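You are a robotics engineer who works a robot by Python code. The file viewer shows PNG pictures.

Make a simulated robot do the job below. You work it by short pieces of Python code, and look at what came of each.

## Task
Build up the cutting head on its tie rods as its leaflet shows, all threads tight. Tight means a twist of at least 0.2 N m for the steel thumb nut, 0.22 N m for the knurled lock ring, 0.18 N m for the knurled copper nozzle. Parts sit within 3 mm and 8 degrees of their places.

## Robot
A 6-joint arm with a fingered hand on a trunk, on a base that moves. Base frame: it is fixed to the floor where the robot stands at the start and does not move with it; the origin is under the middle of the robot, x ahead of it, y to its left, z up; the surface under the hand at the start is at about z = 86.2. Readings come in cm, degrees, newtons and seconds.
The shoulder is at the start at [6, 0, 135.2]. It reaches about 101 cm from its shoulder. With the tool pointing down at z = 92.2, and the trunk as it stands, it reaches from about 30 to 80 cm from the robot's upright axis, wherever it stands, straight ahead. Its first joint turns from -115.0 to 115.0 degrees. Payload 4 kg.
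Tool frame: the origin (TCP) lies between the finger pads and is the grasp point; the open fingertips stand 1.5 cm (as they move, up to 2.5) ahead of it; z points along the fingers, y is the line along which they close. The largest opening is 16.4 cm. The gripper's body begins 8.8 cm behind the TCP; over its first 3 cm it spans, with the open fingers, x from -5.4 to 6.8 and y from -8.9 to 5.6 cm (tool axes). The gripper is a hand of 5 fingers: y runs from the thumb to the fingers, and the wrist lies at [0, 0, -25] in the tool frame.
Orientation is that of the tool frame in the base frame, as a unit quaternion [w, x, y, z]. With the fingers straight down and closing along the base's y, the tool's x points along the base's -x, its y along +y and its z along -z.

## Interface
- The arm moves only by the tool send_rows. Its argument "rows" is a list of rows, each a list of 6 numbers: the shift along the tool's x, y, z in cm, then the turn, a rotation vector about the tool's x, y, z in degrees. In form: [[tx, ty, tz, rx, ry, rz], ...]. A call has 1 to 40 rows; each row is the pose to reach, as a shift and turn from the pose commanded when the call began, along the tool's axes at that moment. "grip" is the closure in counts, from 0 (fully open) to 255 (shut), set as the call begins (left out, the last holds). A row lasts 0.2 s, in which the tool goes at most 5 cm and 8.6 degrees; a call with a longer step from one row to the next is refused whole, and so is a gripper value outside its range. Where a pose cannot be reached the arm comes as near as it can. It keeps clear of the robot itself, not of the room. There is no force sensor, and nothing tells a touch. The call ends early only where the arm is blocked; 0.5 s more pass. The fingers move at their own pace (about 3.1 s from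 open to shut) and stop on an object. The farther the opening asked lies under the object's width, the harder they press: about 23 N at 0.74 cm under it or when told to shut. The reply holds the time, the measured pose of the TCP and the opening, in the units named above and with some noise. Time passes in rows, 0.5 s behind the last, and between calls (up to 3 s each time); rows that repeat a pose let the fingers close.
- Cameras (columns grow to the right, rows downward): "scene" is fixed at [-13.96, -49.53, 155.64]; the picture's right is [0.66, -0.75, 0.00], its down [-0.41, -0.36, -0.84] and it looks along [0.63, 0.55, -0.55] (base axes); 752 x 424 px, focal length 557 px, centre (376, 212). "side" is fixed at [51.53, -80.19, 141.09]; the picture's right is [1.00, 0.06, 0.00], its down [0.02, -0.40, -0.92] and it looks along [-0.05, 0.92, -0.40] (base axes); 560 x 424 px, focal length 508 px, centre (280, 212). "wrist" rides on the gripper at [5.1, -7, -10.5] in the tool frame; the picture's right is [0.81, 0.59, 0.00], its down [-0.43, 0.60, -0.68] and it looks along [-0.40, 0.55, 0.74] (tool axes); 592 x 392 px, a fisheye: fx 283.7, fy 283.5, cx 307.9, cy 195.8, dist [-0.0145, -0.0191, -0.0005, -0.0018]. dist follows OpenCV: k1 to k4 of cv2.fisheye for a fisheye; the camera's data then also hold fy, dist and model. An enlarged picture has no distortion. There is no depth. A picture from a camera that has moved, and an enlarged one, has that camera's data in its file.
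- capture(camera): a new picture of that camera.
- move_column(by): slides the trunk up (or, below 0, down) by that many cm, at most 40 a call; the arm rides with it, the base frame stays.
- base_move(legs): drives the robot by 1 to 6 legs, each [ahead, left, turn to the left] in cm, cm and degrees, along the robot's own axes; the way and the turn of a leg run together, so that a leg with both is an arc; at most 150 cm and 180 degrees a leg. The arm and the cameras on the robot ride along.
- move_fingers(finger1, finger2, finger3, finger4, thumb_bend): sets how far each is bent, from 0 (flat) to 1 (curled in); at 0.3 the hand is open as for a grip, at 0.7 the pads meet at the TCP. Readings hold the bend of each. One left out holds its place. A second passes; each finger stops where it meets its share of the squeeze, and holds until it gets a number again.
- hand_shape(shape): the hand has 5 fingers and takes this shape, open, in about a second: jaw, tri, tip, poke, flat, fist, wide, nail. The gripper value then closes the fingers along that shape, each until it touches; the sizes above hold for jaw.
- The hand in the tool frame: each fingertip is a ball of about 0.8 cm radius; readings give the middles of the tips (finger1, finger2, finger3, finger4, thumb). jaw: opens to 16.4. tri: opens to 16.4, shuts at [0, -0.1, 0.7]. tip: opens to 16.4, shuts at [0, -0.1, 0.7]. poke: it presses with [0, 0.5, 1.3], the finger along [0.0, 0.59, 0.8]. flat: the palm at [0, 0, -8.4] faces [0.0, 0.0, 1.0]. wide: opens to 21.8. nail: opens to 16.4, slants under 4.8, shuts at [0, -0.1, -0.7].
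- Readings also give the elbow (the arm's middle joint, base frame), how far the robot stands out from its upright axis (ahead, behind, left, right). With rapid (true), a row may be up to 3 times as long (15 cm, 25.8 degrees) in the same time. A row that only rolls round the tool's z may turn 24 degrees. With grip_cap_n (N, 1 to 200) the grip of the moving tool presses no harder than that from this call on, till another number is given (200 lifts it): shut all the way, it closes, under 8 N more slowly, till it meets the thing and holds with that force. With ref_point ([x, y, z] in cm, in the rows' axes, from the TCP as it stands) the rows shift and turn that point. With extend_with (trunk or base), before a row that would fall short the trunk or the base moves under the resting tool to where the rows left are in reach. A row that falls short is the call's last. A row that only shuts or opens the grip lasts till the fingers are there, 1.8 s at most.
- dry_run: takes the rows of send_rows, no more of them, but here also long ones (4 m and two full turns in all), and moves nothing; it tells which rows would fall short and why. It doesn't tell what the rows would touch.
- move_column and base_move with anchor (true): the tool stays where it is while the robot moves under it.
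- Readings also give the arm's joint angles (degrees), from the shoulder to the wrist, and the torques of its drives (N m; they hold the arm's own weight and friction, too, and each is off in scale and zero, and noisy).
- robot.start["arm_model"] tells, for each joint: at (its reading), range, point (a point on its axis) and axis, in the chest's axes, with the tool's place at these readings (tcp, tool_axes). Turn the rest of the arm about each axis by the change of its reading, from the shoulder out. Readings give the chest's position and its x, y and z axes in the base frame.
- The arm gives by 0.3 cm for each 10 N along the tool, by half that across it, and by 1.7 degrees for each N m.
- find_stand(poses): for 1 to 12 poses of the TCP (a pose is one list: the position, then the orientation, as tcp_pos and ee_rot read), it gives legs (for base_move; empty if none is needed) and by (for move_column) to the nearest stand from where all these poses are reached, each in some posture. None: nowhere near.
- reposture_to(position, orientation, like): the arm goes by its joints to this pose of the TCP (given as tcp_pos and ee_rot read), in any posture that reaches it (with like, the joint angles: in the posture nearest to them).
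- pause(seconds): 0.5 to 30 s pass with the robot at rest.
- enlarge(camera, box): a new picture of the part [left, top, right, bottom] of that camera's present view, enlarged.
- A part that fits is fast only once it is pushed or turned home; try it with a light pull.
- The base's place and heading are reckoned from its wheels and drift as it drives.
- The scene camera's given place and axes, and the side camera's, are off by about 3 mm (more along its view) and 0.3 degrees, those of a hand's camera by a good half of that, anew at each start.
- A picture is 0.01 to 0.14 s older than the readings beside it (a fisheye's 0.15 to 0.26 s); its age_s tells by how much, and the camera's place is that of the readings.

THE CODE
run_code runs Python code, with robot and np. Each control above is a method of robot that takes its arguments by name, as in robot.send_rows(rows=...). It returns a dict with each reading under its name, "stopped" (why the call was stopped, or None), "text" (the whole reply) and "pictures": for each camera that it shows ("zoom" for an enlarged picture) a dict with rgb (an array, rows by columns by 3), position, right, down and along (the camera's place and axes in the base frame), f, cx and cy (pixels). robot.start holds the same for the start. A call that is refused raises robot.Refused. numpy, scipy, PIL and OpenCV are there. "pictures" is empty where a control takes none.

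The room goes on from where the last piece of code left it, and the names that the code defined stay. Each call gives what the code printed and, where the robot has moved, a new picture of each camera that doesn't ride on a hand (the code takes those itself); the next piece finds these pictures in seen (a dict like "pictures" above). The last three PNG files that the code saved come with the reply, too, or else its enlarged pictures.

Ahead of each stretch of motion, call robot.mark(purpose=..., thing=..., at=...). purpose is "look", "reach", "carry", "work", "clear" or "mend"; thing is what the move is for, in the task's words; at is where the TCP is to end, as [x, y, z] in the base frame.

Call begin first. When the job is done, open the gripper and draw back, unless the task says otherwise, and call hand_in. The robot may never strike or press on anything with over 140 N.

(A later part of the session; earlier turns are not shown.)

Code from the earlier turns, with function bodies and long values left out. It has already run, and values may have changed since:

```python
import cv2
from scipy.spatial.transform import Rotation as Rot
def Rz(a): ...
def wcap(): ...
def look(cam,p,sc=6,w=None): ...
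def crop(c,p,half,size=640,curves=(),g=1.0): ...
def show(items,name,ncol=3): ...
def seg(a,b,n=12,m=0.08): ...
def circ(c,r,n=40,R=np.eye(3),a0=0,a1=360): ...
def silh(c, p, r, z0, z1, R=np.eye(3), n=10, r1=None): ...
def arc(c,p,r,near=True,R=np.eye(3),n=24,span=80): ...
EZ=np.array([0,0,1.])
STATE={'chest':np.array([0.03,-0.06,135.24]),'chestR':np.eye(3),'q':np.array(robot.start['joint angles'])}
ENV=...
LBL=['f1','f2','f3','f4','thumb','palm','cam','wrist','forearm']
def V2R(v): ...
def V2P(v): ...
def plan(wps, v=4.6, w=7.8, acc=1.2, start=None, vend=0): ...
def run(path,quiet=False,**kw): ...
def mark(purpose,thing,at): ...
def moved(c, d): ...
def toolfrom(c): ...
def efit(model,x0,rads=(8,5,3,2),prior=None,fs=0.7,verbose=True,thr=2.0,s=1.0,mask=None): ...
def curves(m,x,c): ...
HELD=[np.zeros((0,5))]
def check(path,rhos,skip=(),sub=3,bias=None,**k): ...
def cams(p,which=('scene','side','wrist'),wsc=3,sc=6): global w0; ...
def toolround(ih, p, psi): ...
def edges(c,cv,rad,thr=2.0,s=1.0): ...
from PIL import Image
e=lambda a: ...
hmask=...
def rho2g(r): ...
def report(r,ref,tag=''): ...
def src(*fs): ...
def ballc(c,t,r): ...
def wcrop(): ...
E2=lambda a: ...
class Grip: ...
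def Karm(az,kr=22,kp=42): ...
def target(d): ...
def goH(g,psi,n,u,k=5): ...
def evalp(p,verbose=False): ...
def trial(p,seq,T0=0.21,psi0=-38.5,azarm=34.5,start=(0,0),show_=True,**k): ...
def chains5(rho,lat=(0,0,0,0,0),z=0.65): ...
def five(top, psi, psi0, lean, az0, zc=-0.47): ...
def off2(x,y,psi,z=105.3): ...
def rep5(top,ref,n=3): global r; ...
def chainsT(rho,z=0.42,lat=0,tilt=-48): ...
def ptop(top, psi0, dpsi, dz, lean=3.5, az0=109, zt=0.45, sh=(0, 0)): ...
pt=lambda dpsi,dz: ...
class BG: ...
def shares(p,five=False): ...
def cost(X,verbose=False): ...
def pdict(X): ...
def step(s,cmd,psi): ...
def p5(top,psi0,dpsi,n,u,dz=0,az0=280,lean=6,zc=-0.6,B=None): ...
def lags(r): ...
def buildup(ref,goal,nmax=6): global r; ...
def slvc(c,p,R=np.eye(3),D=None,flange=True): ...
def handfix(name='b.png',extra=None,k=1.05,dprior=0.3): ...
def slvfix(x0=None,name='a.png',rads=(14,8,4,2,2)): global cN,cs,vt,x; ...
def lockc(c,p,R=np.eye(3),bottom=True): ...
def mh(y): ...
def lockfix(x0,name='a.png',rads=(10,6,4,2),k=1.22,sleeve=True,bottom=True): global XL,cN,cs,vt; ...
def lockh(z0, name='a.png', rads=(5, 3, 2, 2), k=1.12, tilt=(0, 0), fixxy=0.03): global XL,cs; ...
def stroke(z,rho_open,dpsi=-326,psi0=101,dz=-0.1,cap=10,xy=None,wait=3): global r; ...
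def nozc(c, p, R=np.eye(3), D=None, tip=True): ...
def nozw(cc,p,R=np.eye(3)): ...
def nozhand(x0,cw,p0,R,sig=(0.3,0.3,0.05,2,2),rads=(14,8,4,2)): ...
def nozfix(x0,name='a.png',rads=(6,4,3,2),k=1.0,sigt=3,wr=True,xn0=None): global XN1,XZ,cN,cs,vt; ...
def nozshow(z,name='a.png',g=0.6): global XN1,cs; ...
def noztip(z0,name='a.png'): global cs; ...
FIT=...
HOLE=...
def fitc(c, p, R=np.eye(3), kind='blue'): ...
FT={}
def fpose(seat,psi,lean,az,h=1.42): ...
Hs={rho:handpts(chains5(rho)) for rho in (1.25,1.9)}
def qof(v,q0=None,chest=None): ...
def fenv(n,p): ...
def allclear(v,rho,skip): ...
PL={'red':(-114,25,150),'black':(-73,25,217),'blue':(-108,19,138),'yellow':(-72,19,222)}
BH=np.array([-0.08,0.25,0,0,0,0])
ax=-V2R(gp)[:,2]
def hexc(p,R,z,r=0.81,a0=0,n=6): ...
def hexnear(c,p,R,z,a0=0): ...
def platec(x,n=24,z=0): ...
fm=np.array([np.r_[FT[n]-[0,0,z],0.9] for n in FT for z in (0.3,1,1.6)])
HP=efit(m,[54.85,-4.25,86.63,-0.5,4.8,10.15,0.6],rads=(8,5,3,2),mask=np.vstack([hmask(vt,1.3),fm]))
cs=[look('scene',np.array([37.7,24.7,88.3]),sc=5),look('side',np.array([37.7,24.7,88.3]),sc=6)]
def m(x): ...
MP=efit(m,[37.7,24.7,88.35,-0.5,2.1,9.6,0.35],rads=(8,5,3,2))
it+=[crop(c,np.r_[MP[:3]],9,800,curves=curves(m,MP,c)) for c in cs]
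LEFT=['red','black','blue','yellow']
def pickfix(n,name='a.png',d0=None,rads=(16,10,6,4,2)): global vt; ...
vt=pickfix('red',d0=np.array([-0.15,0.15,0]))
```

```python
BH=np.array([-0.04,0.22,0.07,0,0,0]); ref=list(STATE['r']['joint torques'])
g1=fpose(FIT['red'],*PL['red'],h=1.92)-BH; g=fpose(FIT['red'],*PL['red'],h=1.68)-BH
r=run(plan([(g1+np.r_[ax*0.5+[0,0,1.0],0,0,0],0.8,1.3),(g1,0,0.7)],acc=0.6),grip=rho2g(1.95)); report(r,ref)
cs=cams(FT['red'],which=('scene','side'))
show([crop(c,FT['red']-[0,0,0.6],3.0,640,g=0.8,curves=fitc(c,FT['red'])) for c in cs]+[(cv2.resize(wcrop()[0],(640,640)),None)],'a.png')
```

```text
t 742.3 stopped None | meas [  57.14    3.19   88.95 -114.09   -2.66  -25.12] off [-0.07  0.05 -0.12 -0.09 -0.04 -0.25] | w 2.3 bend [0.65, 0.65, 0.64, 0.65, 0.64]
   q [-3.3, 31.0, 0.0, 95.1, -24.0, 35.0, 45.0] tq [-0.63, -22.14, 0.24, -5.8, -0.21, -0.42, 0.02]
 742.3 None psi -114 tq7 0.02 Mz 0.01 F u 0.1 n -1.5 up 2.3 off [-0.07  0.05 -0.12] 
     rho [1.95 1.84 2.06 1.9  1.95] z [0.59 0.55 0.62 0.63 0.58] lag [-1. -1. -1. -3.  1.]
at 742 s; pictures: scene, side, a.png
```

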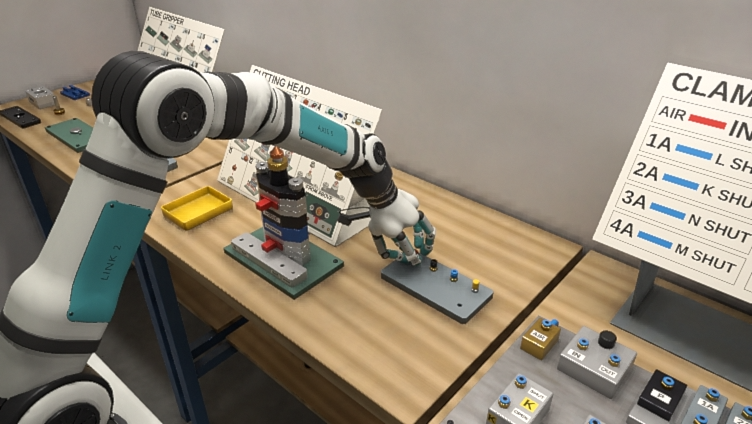

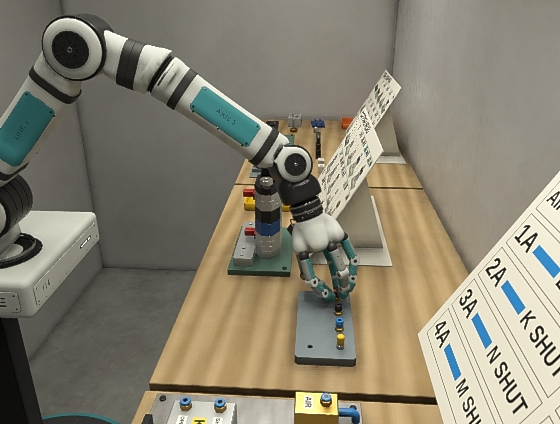

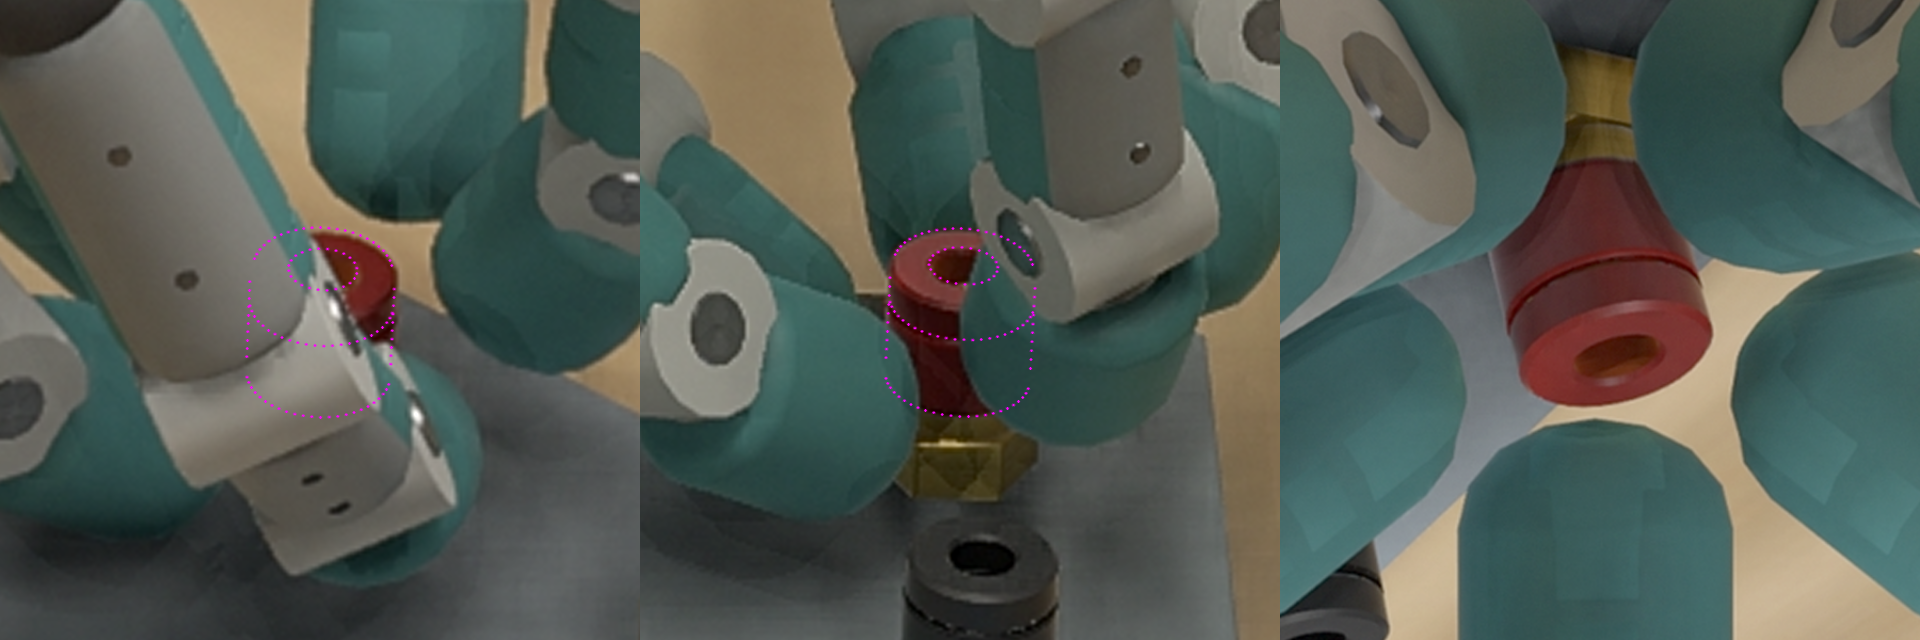

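```python
ref=list(STATE['r']['joint torques']); c=STATE['cmd'].copy(); g=c+[0.07,0,-0.2,0,0,0]
r=run([(c+g)/2]+[g]*4,grip=255,grip_cap_n=10); report(r,ref)
w=wcap(); v0=toolfrom(w); p0,R=V2P(v0); cw=look('wrist',p0+R@[0,0,0.9],sc=4.5,w=w); CW0=cw
cs=cams(FT['red'],which=('scene','side'))
show([crop(c,FT['red']-[0,0,0.6],3.0,640,g=0.8,curves=fitc(c,FT['red'])) for c in cs]+[crop(cw,p0+R@[0,0,0.9],2.0,640,g=0.7)],'a.png')
```

```text
t 743.8 stopped None | meas [  57.23    3.18   88.87 -113.82   -2.72  -24.7 ] off [-0.05  0.04  0.    0.18 -0.11  0.16] | w 0.9 bend [0.69, 0.68, 0.68, 0.68, 0.68]
   q [-3.4, 31.3, 0.0, 94.9, -24.0, 35.0, 45.0] tq [0.78, -22.32, -0.1, -6.8, -0.41, -0.64, -0.04]
 743.8 None psi -114 tq7 -0.04 Mz 0.06 F u -0.9 n 2.4 up 0.3 off [-0.05  0.04  0.  ] 
     rho [1.14 1.3  1.32 1.15 1.27] z [0.62 0.61 0.66 0.71 0.62] lag [-3.  6. -2.  5. -0.]
at 744 s; pictures: scene, side, a.png
```

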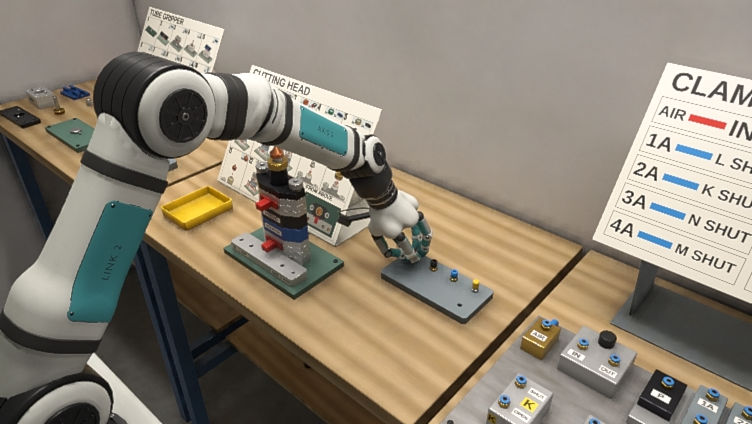

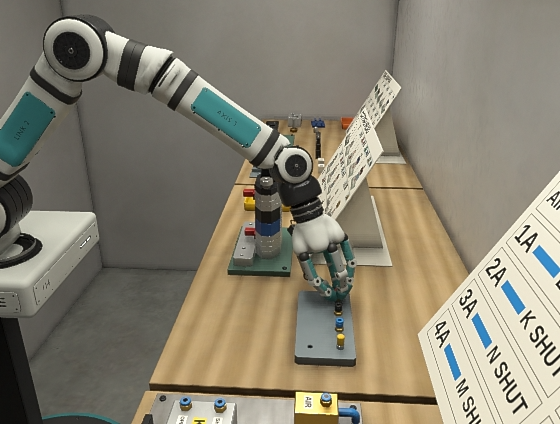

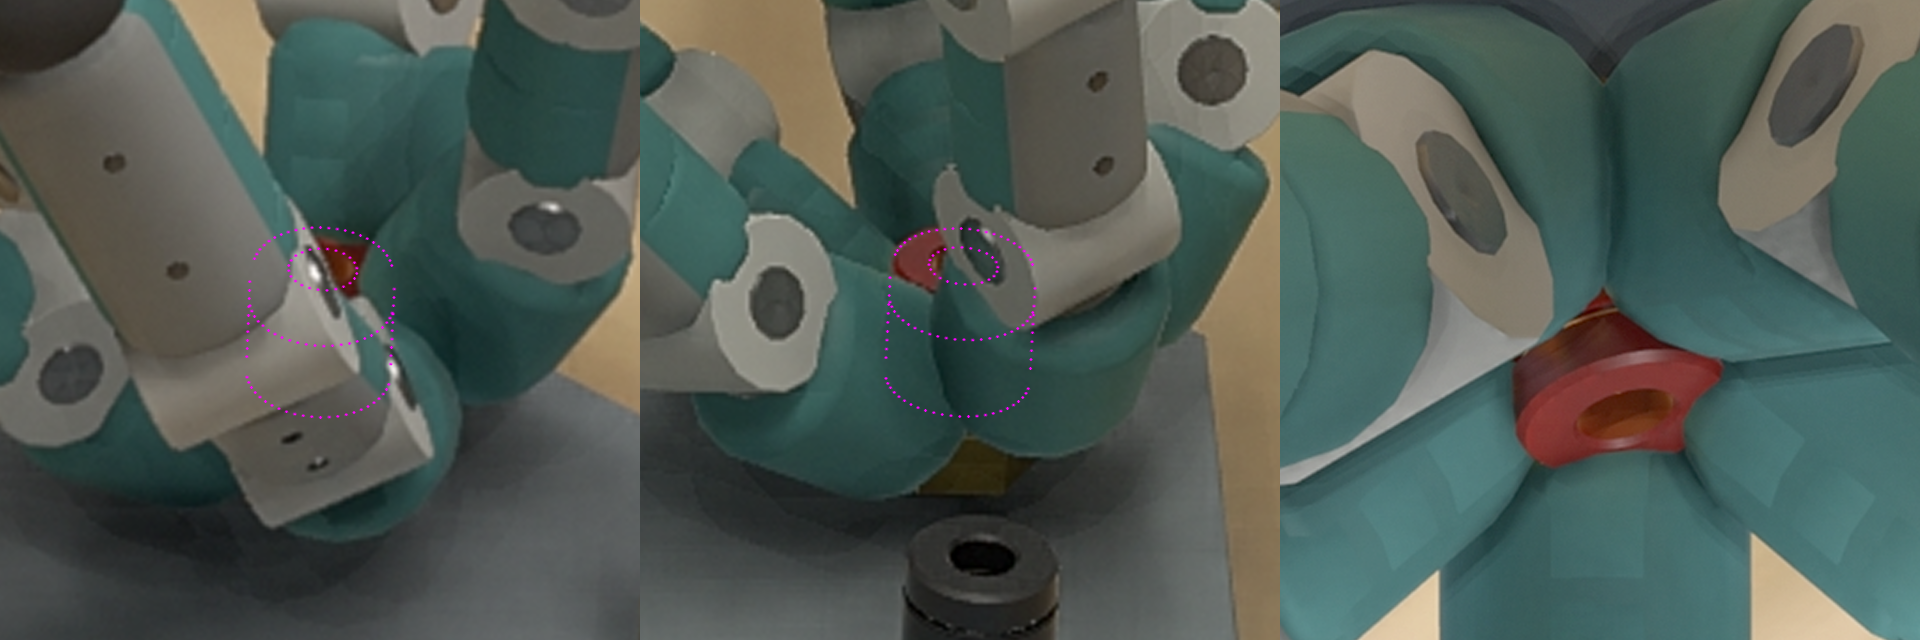

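```python
mark('carry','red push-in fitting',[37.3,29.7,92.0])
c=STATE['cmd'].copy()
r=run(plan([(c+[0,0,1.3,0,0,0],0.3,0.45),(c+[0,0,3.5,0,0,0],0,1.3)],acc=0.5)); report(r,ref)
w=wcap(); v0=toolfrom(w); p0,R=V2P(v0); cw=look('wrist',p0+R@[0,0,1.2],sc=4,w=w)
pf=FT['red']+[0,0,3.5]; cs=cams(pf-[0,0,1.5],which=('scene','side'))
show([crop(c,pf-[0,0,1.8],3.0,640,g=0.7,curves=fitc(c,pf)+silh(c,pf,0.38,-3.1,-2.1)) for c in cs]+[crop(cw,p0+R@[0,0,1.2],2.6,640,g=0.7)],'a.png')
```

```text
t 745.6 stopped None | meas [  57.26    3.14   92.34 -113.82   -2.69  -24.86] off [-0.02  0.   -0.03  0.18 -0.07  0.01] | w 0.89 bend [0.69, 0.68, 0.68, 0.68, 0.68]
   q [-3.3, 28.6, 0.0, 93.5, -22.0, 38.6, 42.4] tq [-0.13, -21.16, -0.04, -5.94, -0.25, -0.38, 0.02]
 745.6 None psi -114 tq7 0.02 Mz -0.02 F u -0.3 n 1.0 up -0.8 off [-0.02  0.   -0.03] 
     rho [1.24 1.32 1.22 1.15 1.27] z [0.59 0.68 0.72 0.71 0.62] lag [ 2.  3. -2.  5. -0.]
at 746 s; pictures: scene, side, a.png
```

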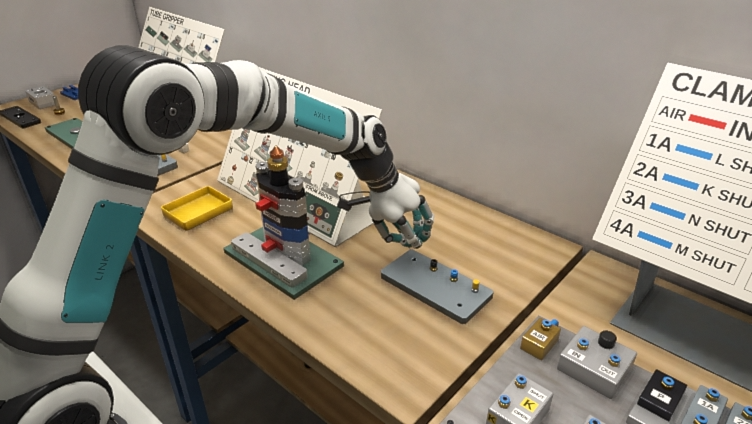

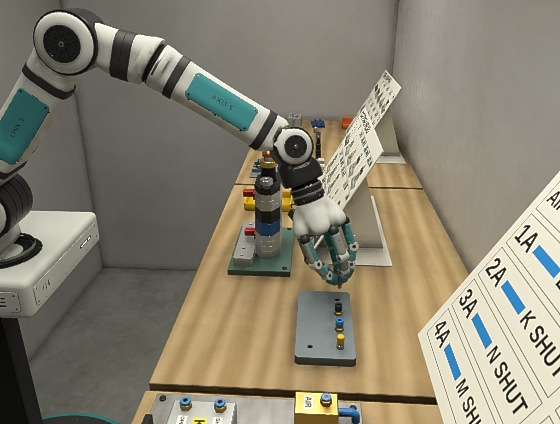

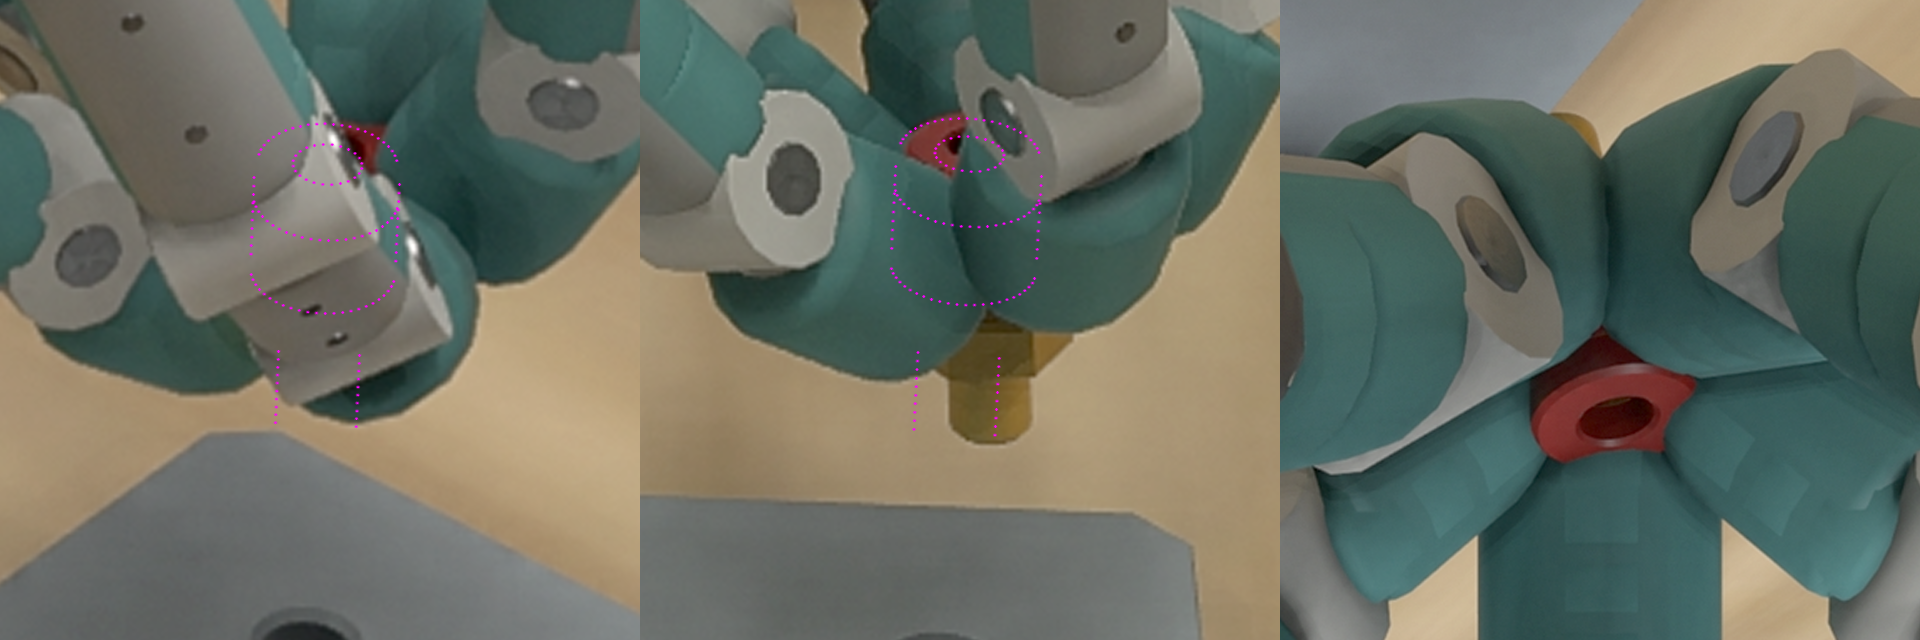

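```python
FH={'h':2.1,'stem':1.0,'rs':0.385}
def axR(ax):
    ax=np.asarray(ax,float)/np.linalg.norm(ax); k=np.cross(EZ,ax); s=np.linalg.norm(k); return np.eye(3) if s<1e-9 else Rot.from_rotvec(k/s*np.arctan2(s,ax[2])).as_matrix()
def axof(x): return axR([np.tan(np.radians(x[0])),np.tan(np.radians(x[1])),1])
def stemc(c,p,Rn,H=2.1,L=1.0,rs=0.385,z0=0.4):
    ax=Rn[:,2]; return silh(c,p,rs,-H-L+0.15,-H-z0,Rn,n=8)+[arc(c,p-ax*(H+L),rs-0.07,True,Rn,n=14,span=70)]
def topc(c,p,Rn):
    ax=Rn[:,2]; return [circ(p,0.32,30,Rn),arc(c,p-ax*0.03,0.665,False,Rn,n=30,span=95),arc(c,p,0.61,True,Rn,n=20,span=60)]
vt=v0+np.r_[STATE['meas'][:3]+[-0.09,0.15,0.07]-v0[:3],0,0,0]; dW=vt[:3]-v0[:3]
cwt=look('wrist',p0+R@[0,0,0.4],sc=6,w=w); cws=look('wrist',pf-[0,0,3],sc=6,w=w)
def m(x):
    p=x[:3]; Rn=axof(x[3:5]); a=moved(cwt,np.r_[dW+x[6:9],0,0,0]); b=moved(cws,np.r_[dW+x[6:9],0,0,0])
    return [(cs[1],cv) for cv in stemc(cs[1],p,Rn,L=x[5])]+[(a,cv) for cv in topc(a,p,Rn)]+[(b,cv) for cv in stemc(b,p,Rn,L=x[5],z0=0.6)]
x0=np.r_[pf+[0.07,0,0],-4.5,2,1.0,0,0,0]
x=efit(m,x0,rads=(24,14,8,4,2),mask=hmask(vt,0.9),prior=lambda x:np.r_[x[6:9]/0.08,(x[5]-1)/0.1]); print(x.round(2))
show([crop(cs[1],pf-[0,0,1.8],2.4,640,g=0.7,curves=curves(m,x,cs[1])),crop(moved(cwt,np.r_[dW+x[6:9],0,0,0]),x[:3],1.3,640,g=0.6,curves=curves(m,x,cwt)),crop(moved(cws,np.r_[dW+x[6:9],0,0,0]),x[:3]-[0,0,3],1.3,640,g=0.6,curves=curves(m,x,cws))],'a.png')
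```

```text
fit: n 39 of 140 med 0.18 in1px 0.90
[57.54  3.19 92.23 -4.21  2.4   0.84 -0.02  0.01  0.02]
at 746 s; pictures: a.png
```

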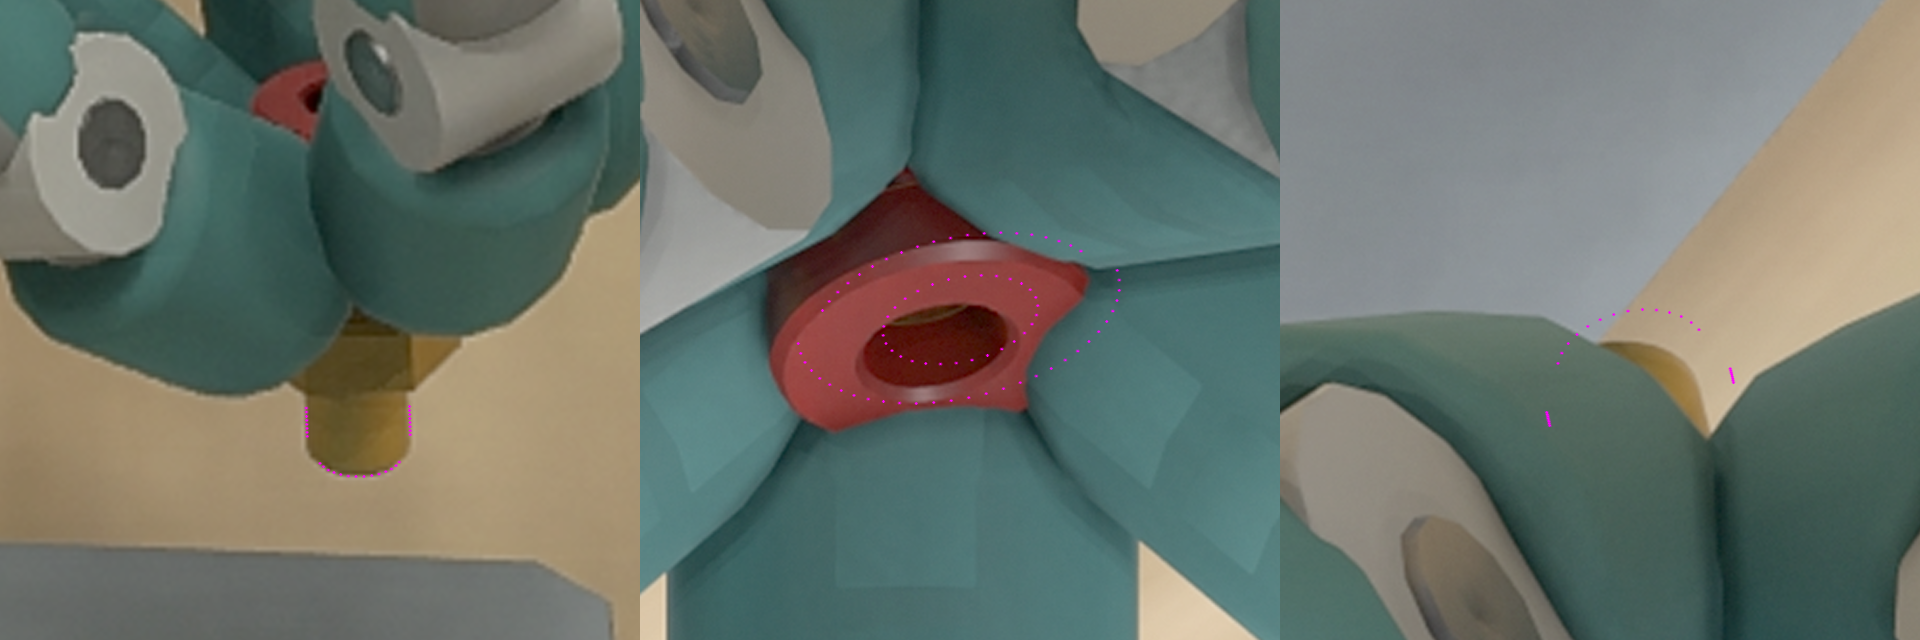

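```python
def fithand(x0,w=None,kind='red',rads=(24,14,8,4,2),stem=(-5,70),sig=None):
    # x: top centre in the tool frame, and the part's axis as a tilt from the upright at the present hand pose
    w=w or wcap(); v0=toolfrom(w); p0,R=V2P(v0); H=2.45 if kind=='yellow' else 2.1
    cwt=look('wrist',p0+R@x0[:3],sc=6,w=w); cws=look('wrist',p0+R@x0[:3]-axof(x0[3:5])[:,2]*(H+0.85),sc=6,w=w); F=np.array(STATE['r']['fingertips']).mean(0)*[2,2,1]
    def m(x):
        p=p0+R@x[:3]; Rn=axof(x[3:5]); ax=Rn[:,2]; v=Rn.T@(cwt['position']-p); a=np.degrees(np.arctan2(v[1],v[0]))
        out=[(cwt,circ(p,0.335,30,Rn)),(cwt,circ(p,0.61,20,Rn,a-80,a+35)),(cwt,circ(p-ax*0.06,0.675,14,Rn,a-60,a+20))]
        if stem: out+=[(cws,circ(p-ax*(H+0.85-0.03),0.34,10,Rn,a+stem[0],a+stem[1]))]
        return out
    def pri(x):
        ax=R.T@axof(x[3:5])[:,2]; q=x[:3]+ax*(F[2]-x[2])/ax[2]; return np.r_[(q-F)[:2]/0.05,(x[3:5]-x0[3:5])/5]
    x=efit(m,x0,rads=rads,prior=pri); return x,m,cwt,cws,p0,R
x0=np.r_[R.T@(pf+[0.05,0,0]-vt[:3]),-4.5,3]; print(x0)
XF,m,cwt,cws,p0,R=fithand(x0,w); print(XF.round(2)); pt=p0+R@XF[:3]; Rn=axof(XF[3:5])
show([crop(cwt,pt,1.3,640,g=0.6,curves=curves(m,XF,cwt)),crop(cws,pt-Rn[:,2]*2.95,1.3,640,g=0.6,curves=curves(m,XF,cws)),crop(cs[1],pf-[0,0,1.8],2.4,640,g=0.7,curves=stemc(cs[1],pt+dW,Rn,L=0.85)+topc(cs[1],pt+dW,Rn))],'a.png')
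```

```text
[ 0.06  0.18  0.34 -4.5   3.  ]
  fit: n 22 of 74 med 0.33 in1px 0.77
[ 0.05  0.2   0.17 -0.05  7.73]
at 746 s; pictures: a.png
```

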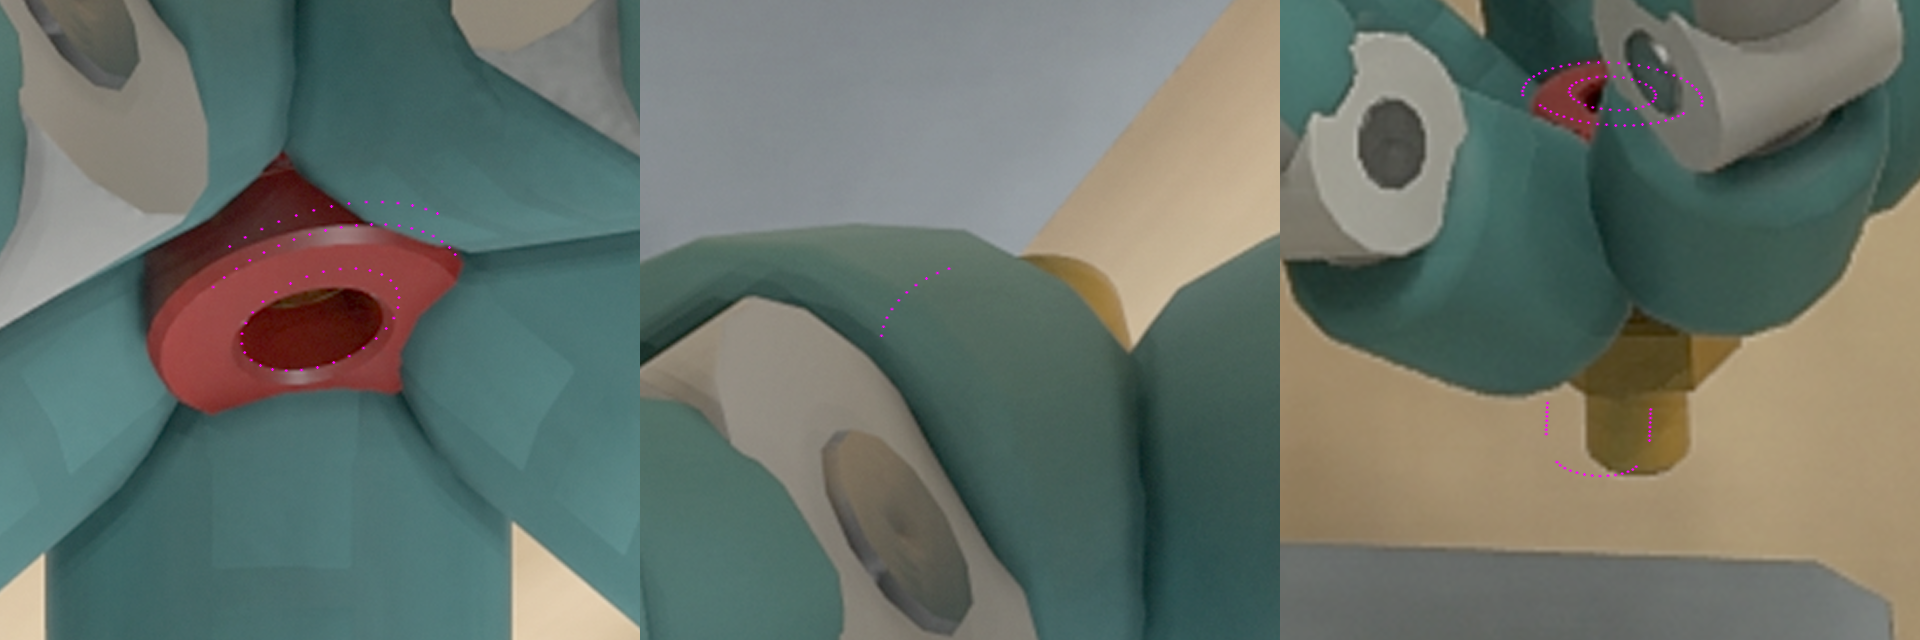

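```python
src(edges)
def fithand(x0,w=None,kind='red',rads=(10,6,4,2),stem=(-65,0),thr=0.6):
    w=w or wcap(); v0=toolfrom(w); p0,R=V2P(v0); H=2.45 if kind=='yellow' else 2.1
    cwt=look('wrist',p0+R@x0[:3],sc=6,w=w); cws=look('wrist',p0+R@x0[:3]-axof(x0[3:5])[:,2]*(H+0.85),sc=6,w=w); F=np.array(STATE['r']['fingertips']).mean(0)*[2,2,1]
    def m(x):
        p=p0+R@x[:3]; Rn=axof(x[3:5]); ax=Rn[:,2]; v=Rn.T@(cwt['position']-p); a=np.degrees(np.arctan2(v[1],v[0]))
        out=[(cwt,circ(p-ax*0.05,0.3,14,Rn,a+110,a+250)),(cwt,circ(p,0.34,12,Rn,a-60,a+60)),(cwt,circ(p,0.62,20,Rn,a-50,a+100)),(cwt,circ(p-ax*0.05,0.675,14,Rn,a-20,a+100))]
        if stem: out+=[(cws,circ(p-ax*(H+0.85-0.03),0.34,10,Rn,a+stem[0],a+stem[1]))]
        return out
    def pri(x):
        ax=R.T@axof(x[3:5])[:,2]; q=x[:3]+ax*(F[2]-x[2])/ax[2]; return np.r_[(q-F)[:2]/0.05,(x[3:5]-x0[3:5])/3]
    x=efit(m,x0,rads=rads,prior=pri,thr=thr); return x,m,cwt,cws,p0,R
x0=np.r_[R.T@(pt+cwt['right']*(-9/246)+cwt['down']*(10/246)-p0),-4.5,3]
XF,m,cwt,cws,p0,R=fithand(x0,w); print(XF.round(2)); pt=p0+R@XF[:3]; Rn=axof(XF[3:5])
show([crop(cwt,pt,1.3,640,g=0.6,curves=curves(m,XF,cwt)),crop(cws,pt-Rn[:,2]*2.95,1.3,640,g=0.6,curves=curves(m,XF,cws)),crop(cs[1],pf-[0,0,1.8],2.4,640,g=0.7,curves=stemc(cs[1],pt+dW,Rn,L=0.85)+topc(cs[1],pt+dW,Rn))],'a.png')
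```

```text
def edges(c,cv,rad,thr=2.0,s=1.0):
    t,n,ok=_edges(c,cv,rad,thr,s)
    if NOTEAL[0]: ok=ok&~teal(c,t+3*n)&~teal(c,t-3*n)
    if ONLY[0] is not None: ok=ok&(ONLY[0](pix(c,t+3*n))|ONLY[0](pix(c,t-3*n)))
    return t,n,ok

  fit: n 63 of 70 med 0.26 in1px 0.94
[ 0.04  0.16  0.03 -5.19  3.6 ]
at 746 s; pictures: a.png
```

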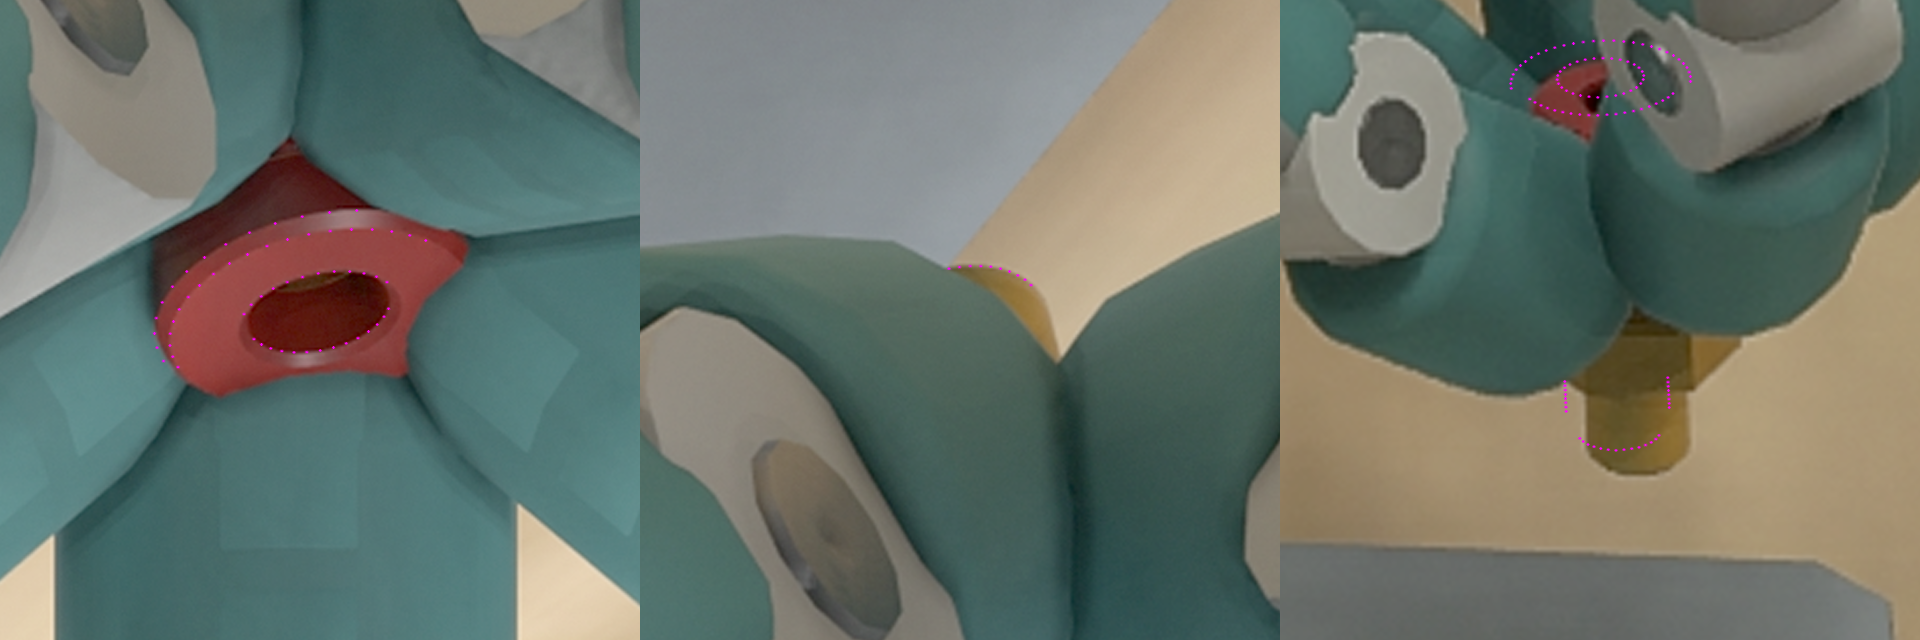

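```python
def ihof(XF,R): return (XF[:3].copy(),R.T@axof(XF[3:5]))
IH=ihof(XF,R); IH[0][:]+=np.array([-0.4,0.55,0.74])*0.15
ENV.pop('f_red',None)
for extra in (0,2,4,6):
    for psi in (-122,-114,-106):
        v=toolround(IH,HOLE['red']+[0,0,2.1],psi); lean=np.hypot(*v[4:]); v2=v.copy(); v2[4:]*=(lean+extra)/lean
        v2[:3]+=V2R(v)@(IH[0]-IH[1][:,2]*2.1)-V2R(v2)@(IH[0]-IH[1][:,2]*2.1)
        print(extra,psi,'lean %.1f'%(lean+extra),[allclear(v2,rho,('manifold',))[:3] for rho in (1.25,1.7)])
H=Hs[1.25]; 
for k in range(9):
    P=H[H[:,4]==k]; print(LBL[k],len(P),'z',P[:,2].min().round(1),P[:,2].max().round(1),'rho max',(np.hypot(P[:,0],P[:,1])+P[:,3]).max().round(2),'rad',np.unique(P[:,3].round(2))[:6]) if len(P) else None
```

```text
0 -122 lean 18.9 [[(-0.21, 'stack', 'f2'), (0.1, 'drawerB', 'palm'), (0.96, 'drawerA', 'f3')], [(-0.52, 'stack', 'f2'), (0.1, 'drawerB', 'palm'), (0.75, 'drawerA', 'f3')]]
0 -114 lean 18.9 [[(-0.07, 'drawerB', 'palm'), (0.21, 'stack', 'f2'), (0.81, 'drawerA', 'f3')], [(-0.07, 'drawerB', 'palm'), (-0.06, 'stack', 'f2'), (0.55, 'drawerA', 'f3')]]
0 -106 lean 18.9 [[(-0.18, 'drawerB', 'palm'), (0.03, 'stack', 'f3'), (0.7, 'drawerA', 'f3')], [(-0.2, 'stack', 'f3'), (-0.18, 'drawerB', 'palm'), (0.4, 'drawerA', 'f3')]]
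2 -122 lean 20.9 [[(0.04, 'stack', 'f2'), (0.19, 'drawerB', 'palm')], [(-0.27, 'stack', 'f2'), (0.19, 'drawerB', 'palm'), (0.87, 'drawerA', 'f3')]]
2 -114 lean 20.9 [[(0.05, 'drawerB', 'palm'), (0.46, 'stack', 'f2'), (0.92, 'drawerA', 'f3')], [(0.05, 'drawerB', 'palm'), (0.19, 'stack', 'f2'), (0.67, 'drawerA', 'f3')]]
2 -106 lean 20.9 [[(-0.02, 'drawerB', 'palm'), (0.26, 'stack', 'f3'), (0.81, 'drawerA', 'f3')], [(-0.02, 'drawerB', 'palm'), (0.04, 'stack', 'f3'), (0.52, 'drawerA', 'f3')]]
4 -122 lean 22.9 [[(0.29, 'stack', 'f2'), (0.52, 'drawerB', 'palm')], [(-0.01, 'stack', 'f2'), (0.52, 'drawerB', 'palm'), (0.98, 'drawerA', 'f3')]]
4 -114 lean 22.9 [[(0.3, 'drawerB', 'palm'), (0.71, 'stack', 'f2')], [(0.3, 'drawerB', 'palm'), (0.45, 'stack', 'f2'), (0.79, 'drawerA', 'f3')]]
4 -106 lean 22.9 [[(0.08, 'drawerB', 'palm'), (0.51, 'stack', 'f3'), (0.92, 'drawerA', 'f3')], [(0.08, 'drawerB', 'palm'), (0.29, 'stack', 'f3'), (0.64, 'drawerA', 'f3')]]
6 -122 lean 24.9 [[(0.54, 'stack', 'f2'), (0.93, 'drawerB', 'palm')], [(0.24, 'stack', 'f2'), (0.93, 'drawerB', 'palm')]]
6 -114 lean 24.9 [[(0.53, 'drawerB', 'palm'), (0.96, 'stack', 'f2')], [(0.53, 'drawerB', 'palm'), (0.7, 'stack', 'f2'), (0.91, 'drawerA', 'f3')]]
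6 -106 lean 24.9 [[(0.32, 'drawerB', 'palm'), (0.75, 'stack', 'f3')], [(0.32, 'drawerB', 'palm'), (0.54, 'stack', 'f3'), (0.76, 'drawerA', 'f3')]]
f1 21 z -9.0 0.6 rho max 5.85 rad [0.8  0.95 1.   1.1 ]
f2 21 z -9.0 0.6 rho max 5.85 rad [0.8  0.95 1.   1.1 ]
f3 21 z -9.0 0.6 rho max 5.85 rad [0.8  0.95 1.   1.1 ]
f4 21 z -9.0 0.6 rho max 5.85 rad [0.8  0.95 1.   1.1 ]
thumb 21 z -9.0 0.6 rho max 5.85 rad [0.8  0.95 1.   1.1 ]
palm 704 z -13.5 -8.6 rho max 7.78 rad [0.]
cam 2 z -11.5 -10.9 rho max 10.92 rad [1.  1.9]
wrist 5 z -25.0 -15.0 rho max 4.8 rad [3.8 4.1 4.8]
at 746 s; pictures: none, as the robot has not moved
```

```python
def placepose(IH,top,psi,extra=0,H=2.95):
    v=toolround(IH,top,psi); lean=np.hypot(*v[4:]); v2=v.copy(); v2[4:]*=(lean+extra)/lean; q=IH[0]-IH[1][:,2]*H
    v2[:3]+=V2R(v)@q-V2R(v2)@q; return v2
def holdfit(IH,H=2.1):
    P=np.vstack([circ([0,0,z],r_,12) for z,r_ in ((0,0.68),(-H,0.8),(-H-0.85,0.38))]); HELD[0]=np.c_[P@IH[1].T+IH[0],np.zeros(len(P)),np.full(len(P),9)]
holdfit(IH)
for n in HOLE: HOLE[n][2]=88.34
BM=np.array([-0.12,0.3,0,0,0,0])
hv=placepose(IH,HOLE['red']+[0,0,2.95+0.8],-115,3)-BM; print(hv)
c=STATE['cmd'].copy(); o=hv.copy(); o[:3]=0
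path=plan([(o+[34,1,97,0,0,0],11),(o+[31,26,96,0,0,0],6),(hv+[-2,1.0,2.2,0,0,0],1.5,3),(hv,0,1.2)])
check(path,chains5(1.25),top=7,bias=BM)
```

```text
[  37.15   29.47   92.13 -115.     -1.66  -21.83]
 rows 17 | every row is in reach
 clear: [(0.26, 'drawerB', 'f3', 51), (0.57, 'stack', 'f2', 51), (0.77, 'manifold', 'held', 51), (1.61, 'drawerA', 'f3', 51), (2.0, 'nutB', 'palm', 51), (2.74, 'holder', 'held', 0), (2.77, 'plate', 'held', 51)]
 q end [-38.  15.   0. 113. -28.  47.  82.] min [-40.  -8.   0.  94. -28.  36.  42.] max [ -3.  28.   0. 132. -20.  50.  82.] ik err 0.00
at 746 s; pictures: scene, side
```

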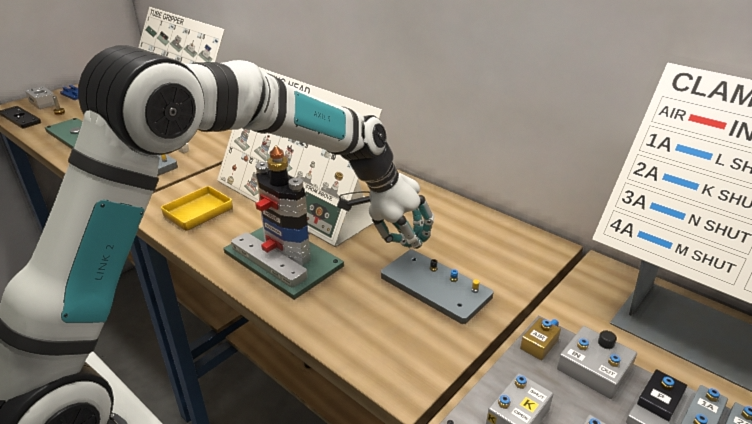

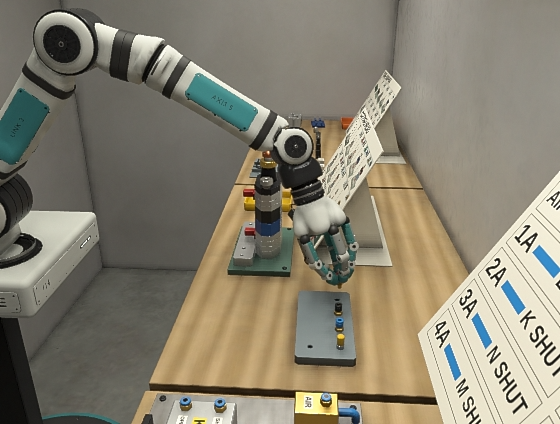

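```python
h2=hv+[-0.55,0.55,0,0,0,0]
path=plan([(o+[34,1,97,0,0,0],11),(o+[31,27,96,0,0,0],6),(h2+[-2,1.0,2.0,0,0,0],1.5,3),(h2,0,1.2)])
r=run(path)
w=wcap(); Image.fromarray(cv2.resize(w['rgb'],(1184,784),interpolation=cv2.INTER_CUBIC)).save('b.png')
ph=HOLE['red']+[0,0,1.5]; cs=cams(ph,which=('scene','side'))
show([crop(c,ph+[0,0,1.5],4.8,640,g=0.7) for c in cs]+[(cv2.resize(wcrop()[0],(640,640)),None)],'a.png')
```

```text
t 749.4 stopped None | meas [  36.8    30.08   91.91 -114.79   -1.63  -21.81] off [ 0.2   0.06 -0.22  0.21  0.03  0.02] | w 0.89 bend [0.69, 0.68, 0.68, 0.68, 0.68]
   q [-38.5, 15.3, 0.0, 112.7, -28.2, 46.9, 82.0] tq [-0.83, -16.87, 0.2, -5.43, -0.43, -0.13, 0.06]
at 749 s; pictures: scene, side, b.png, a.png
```

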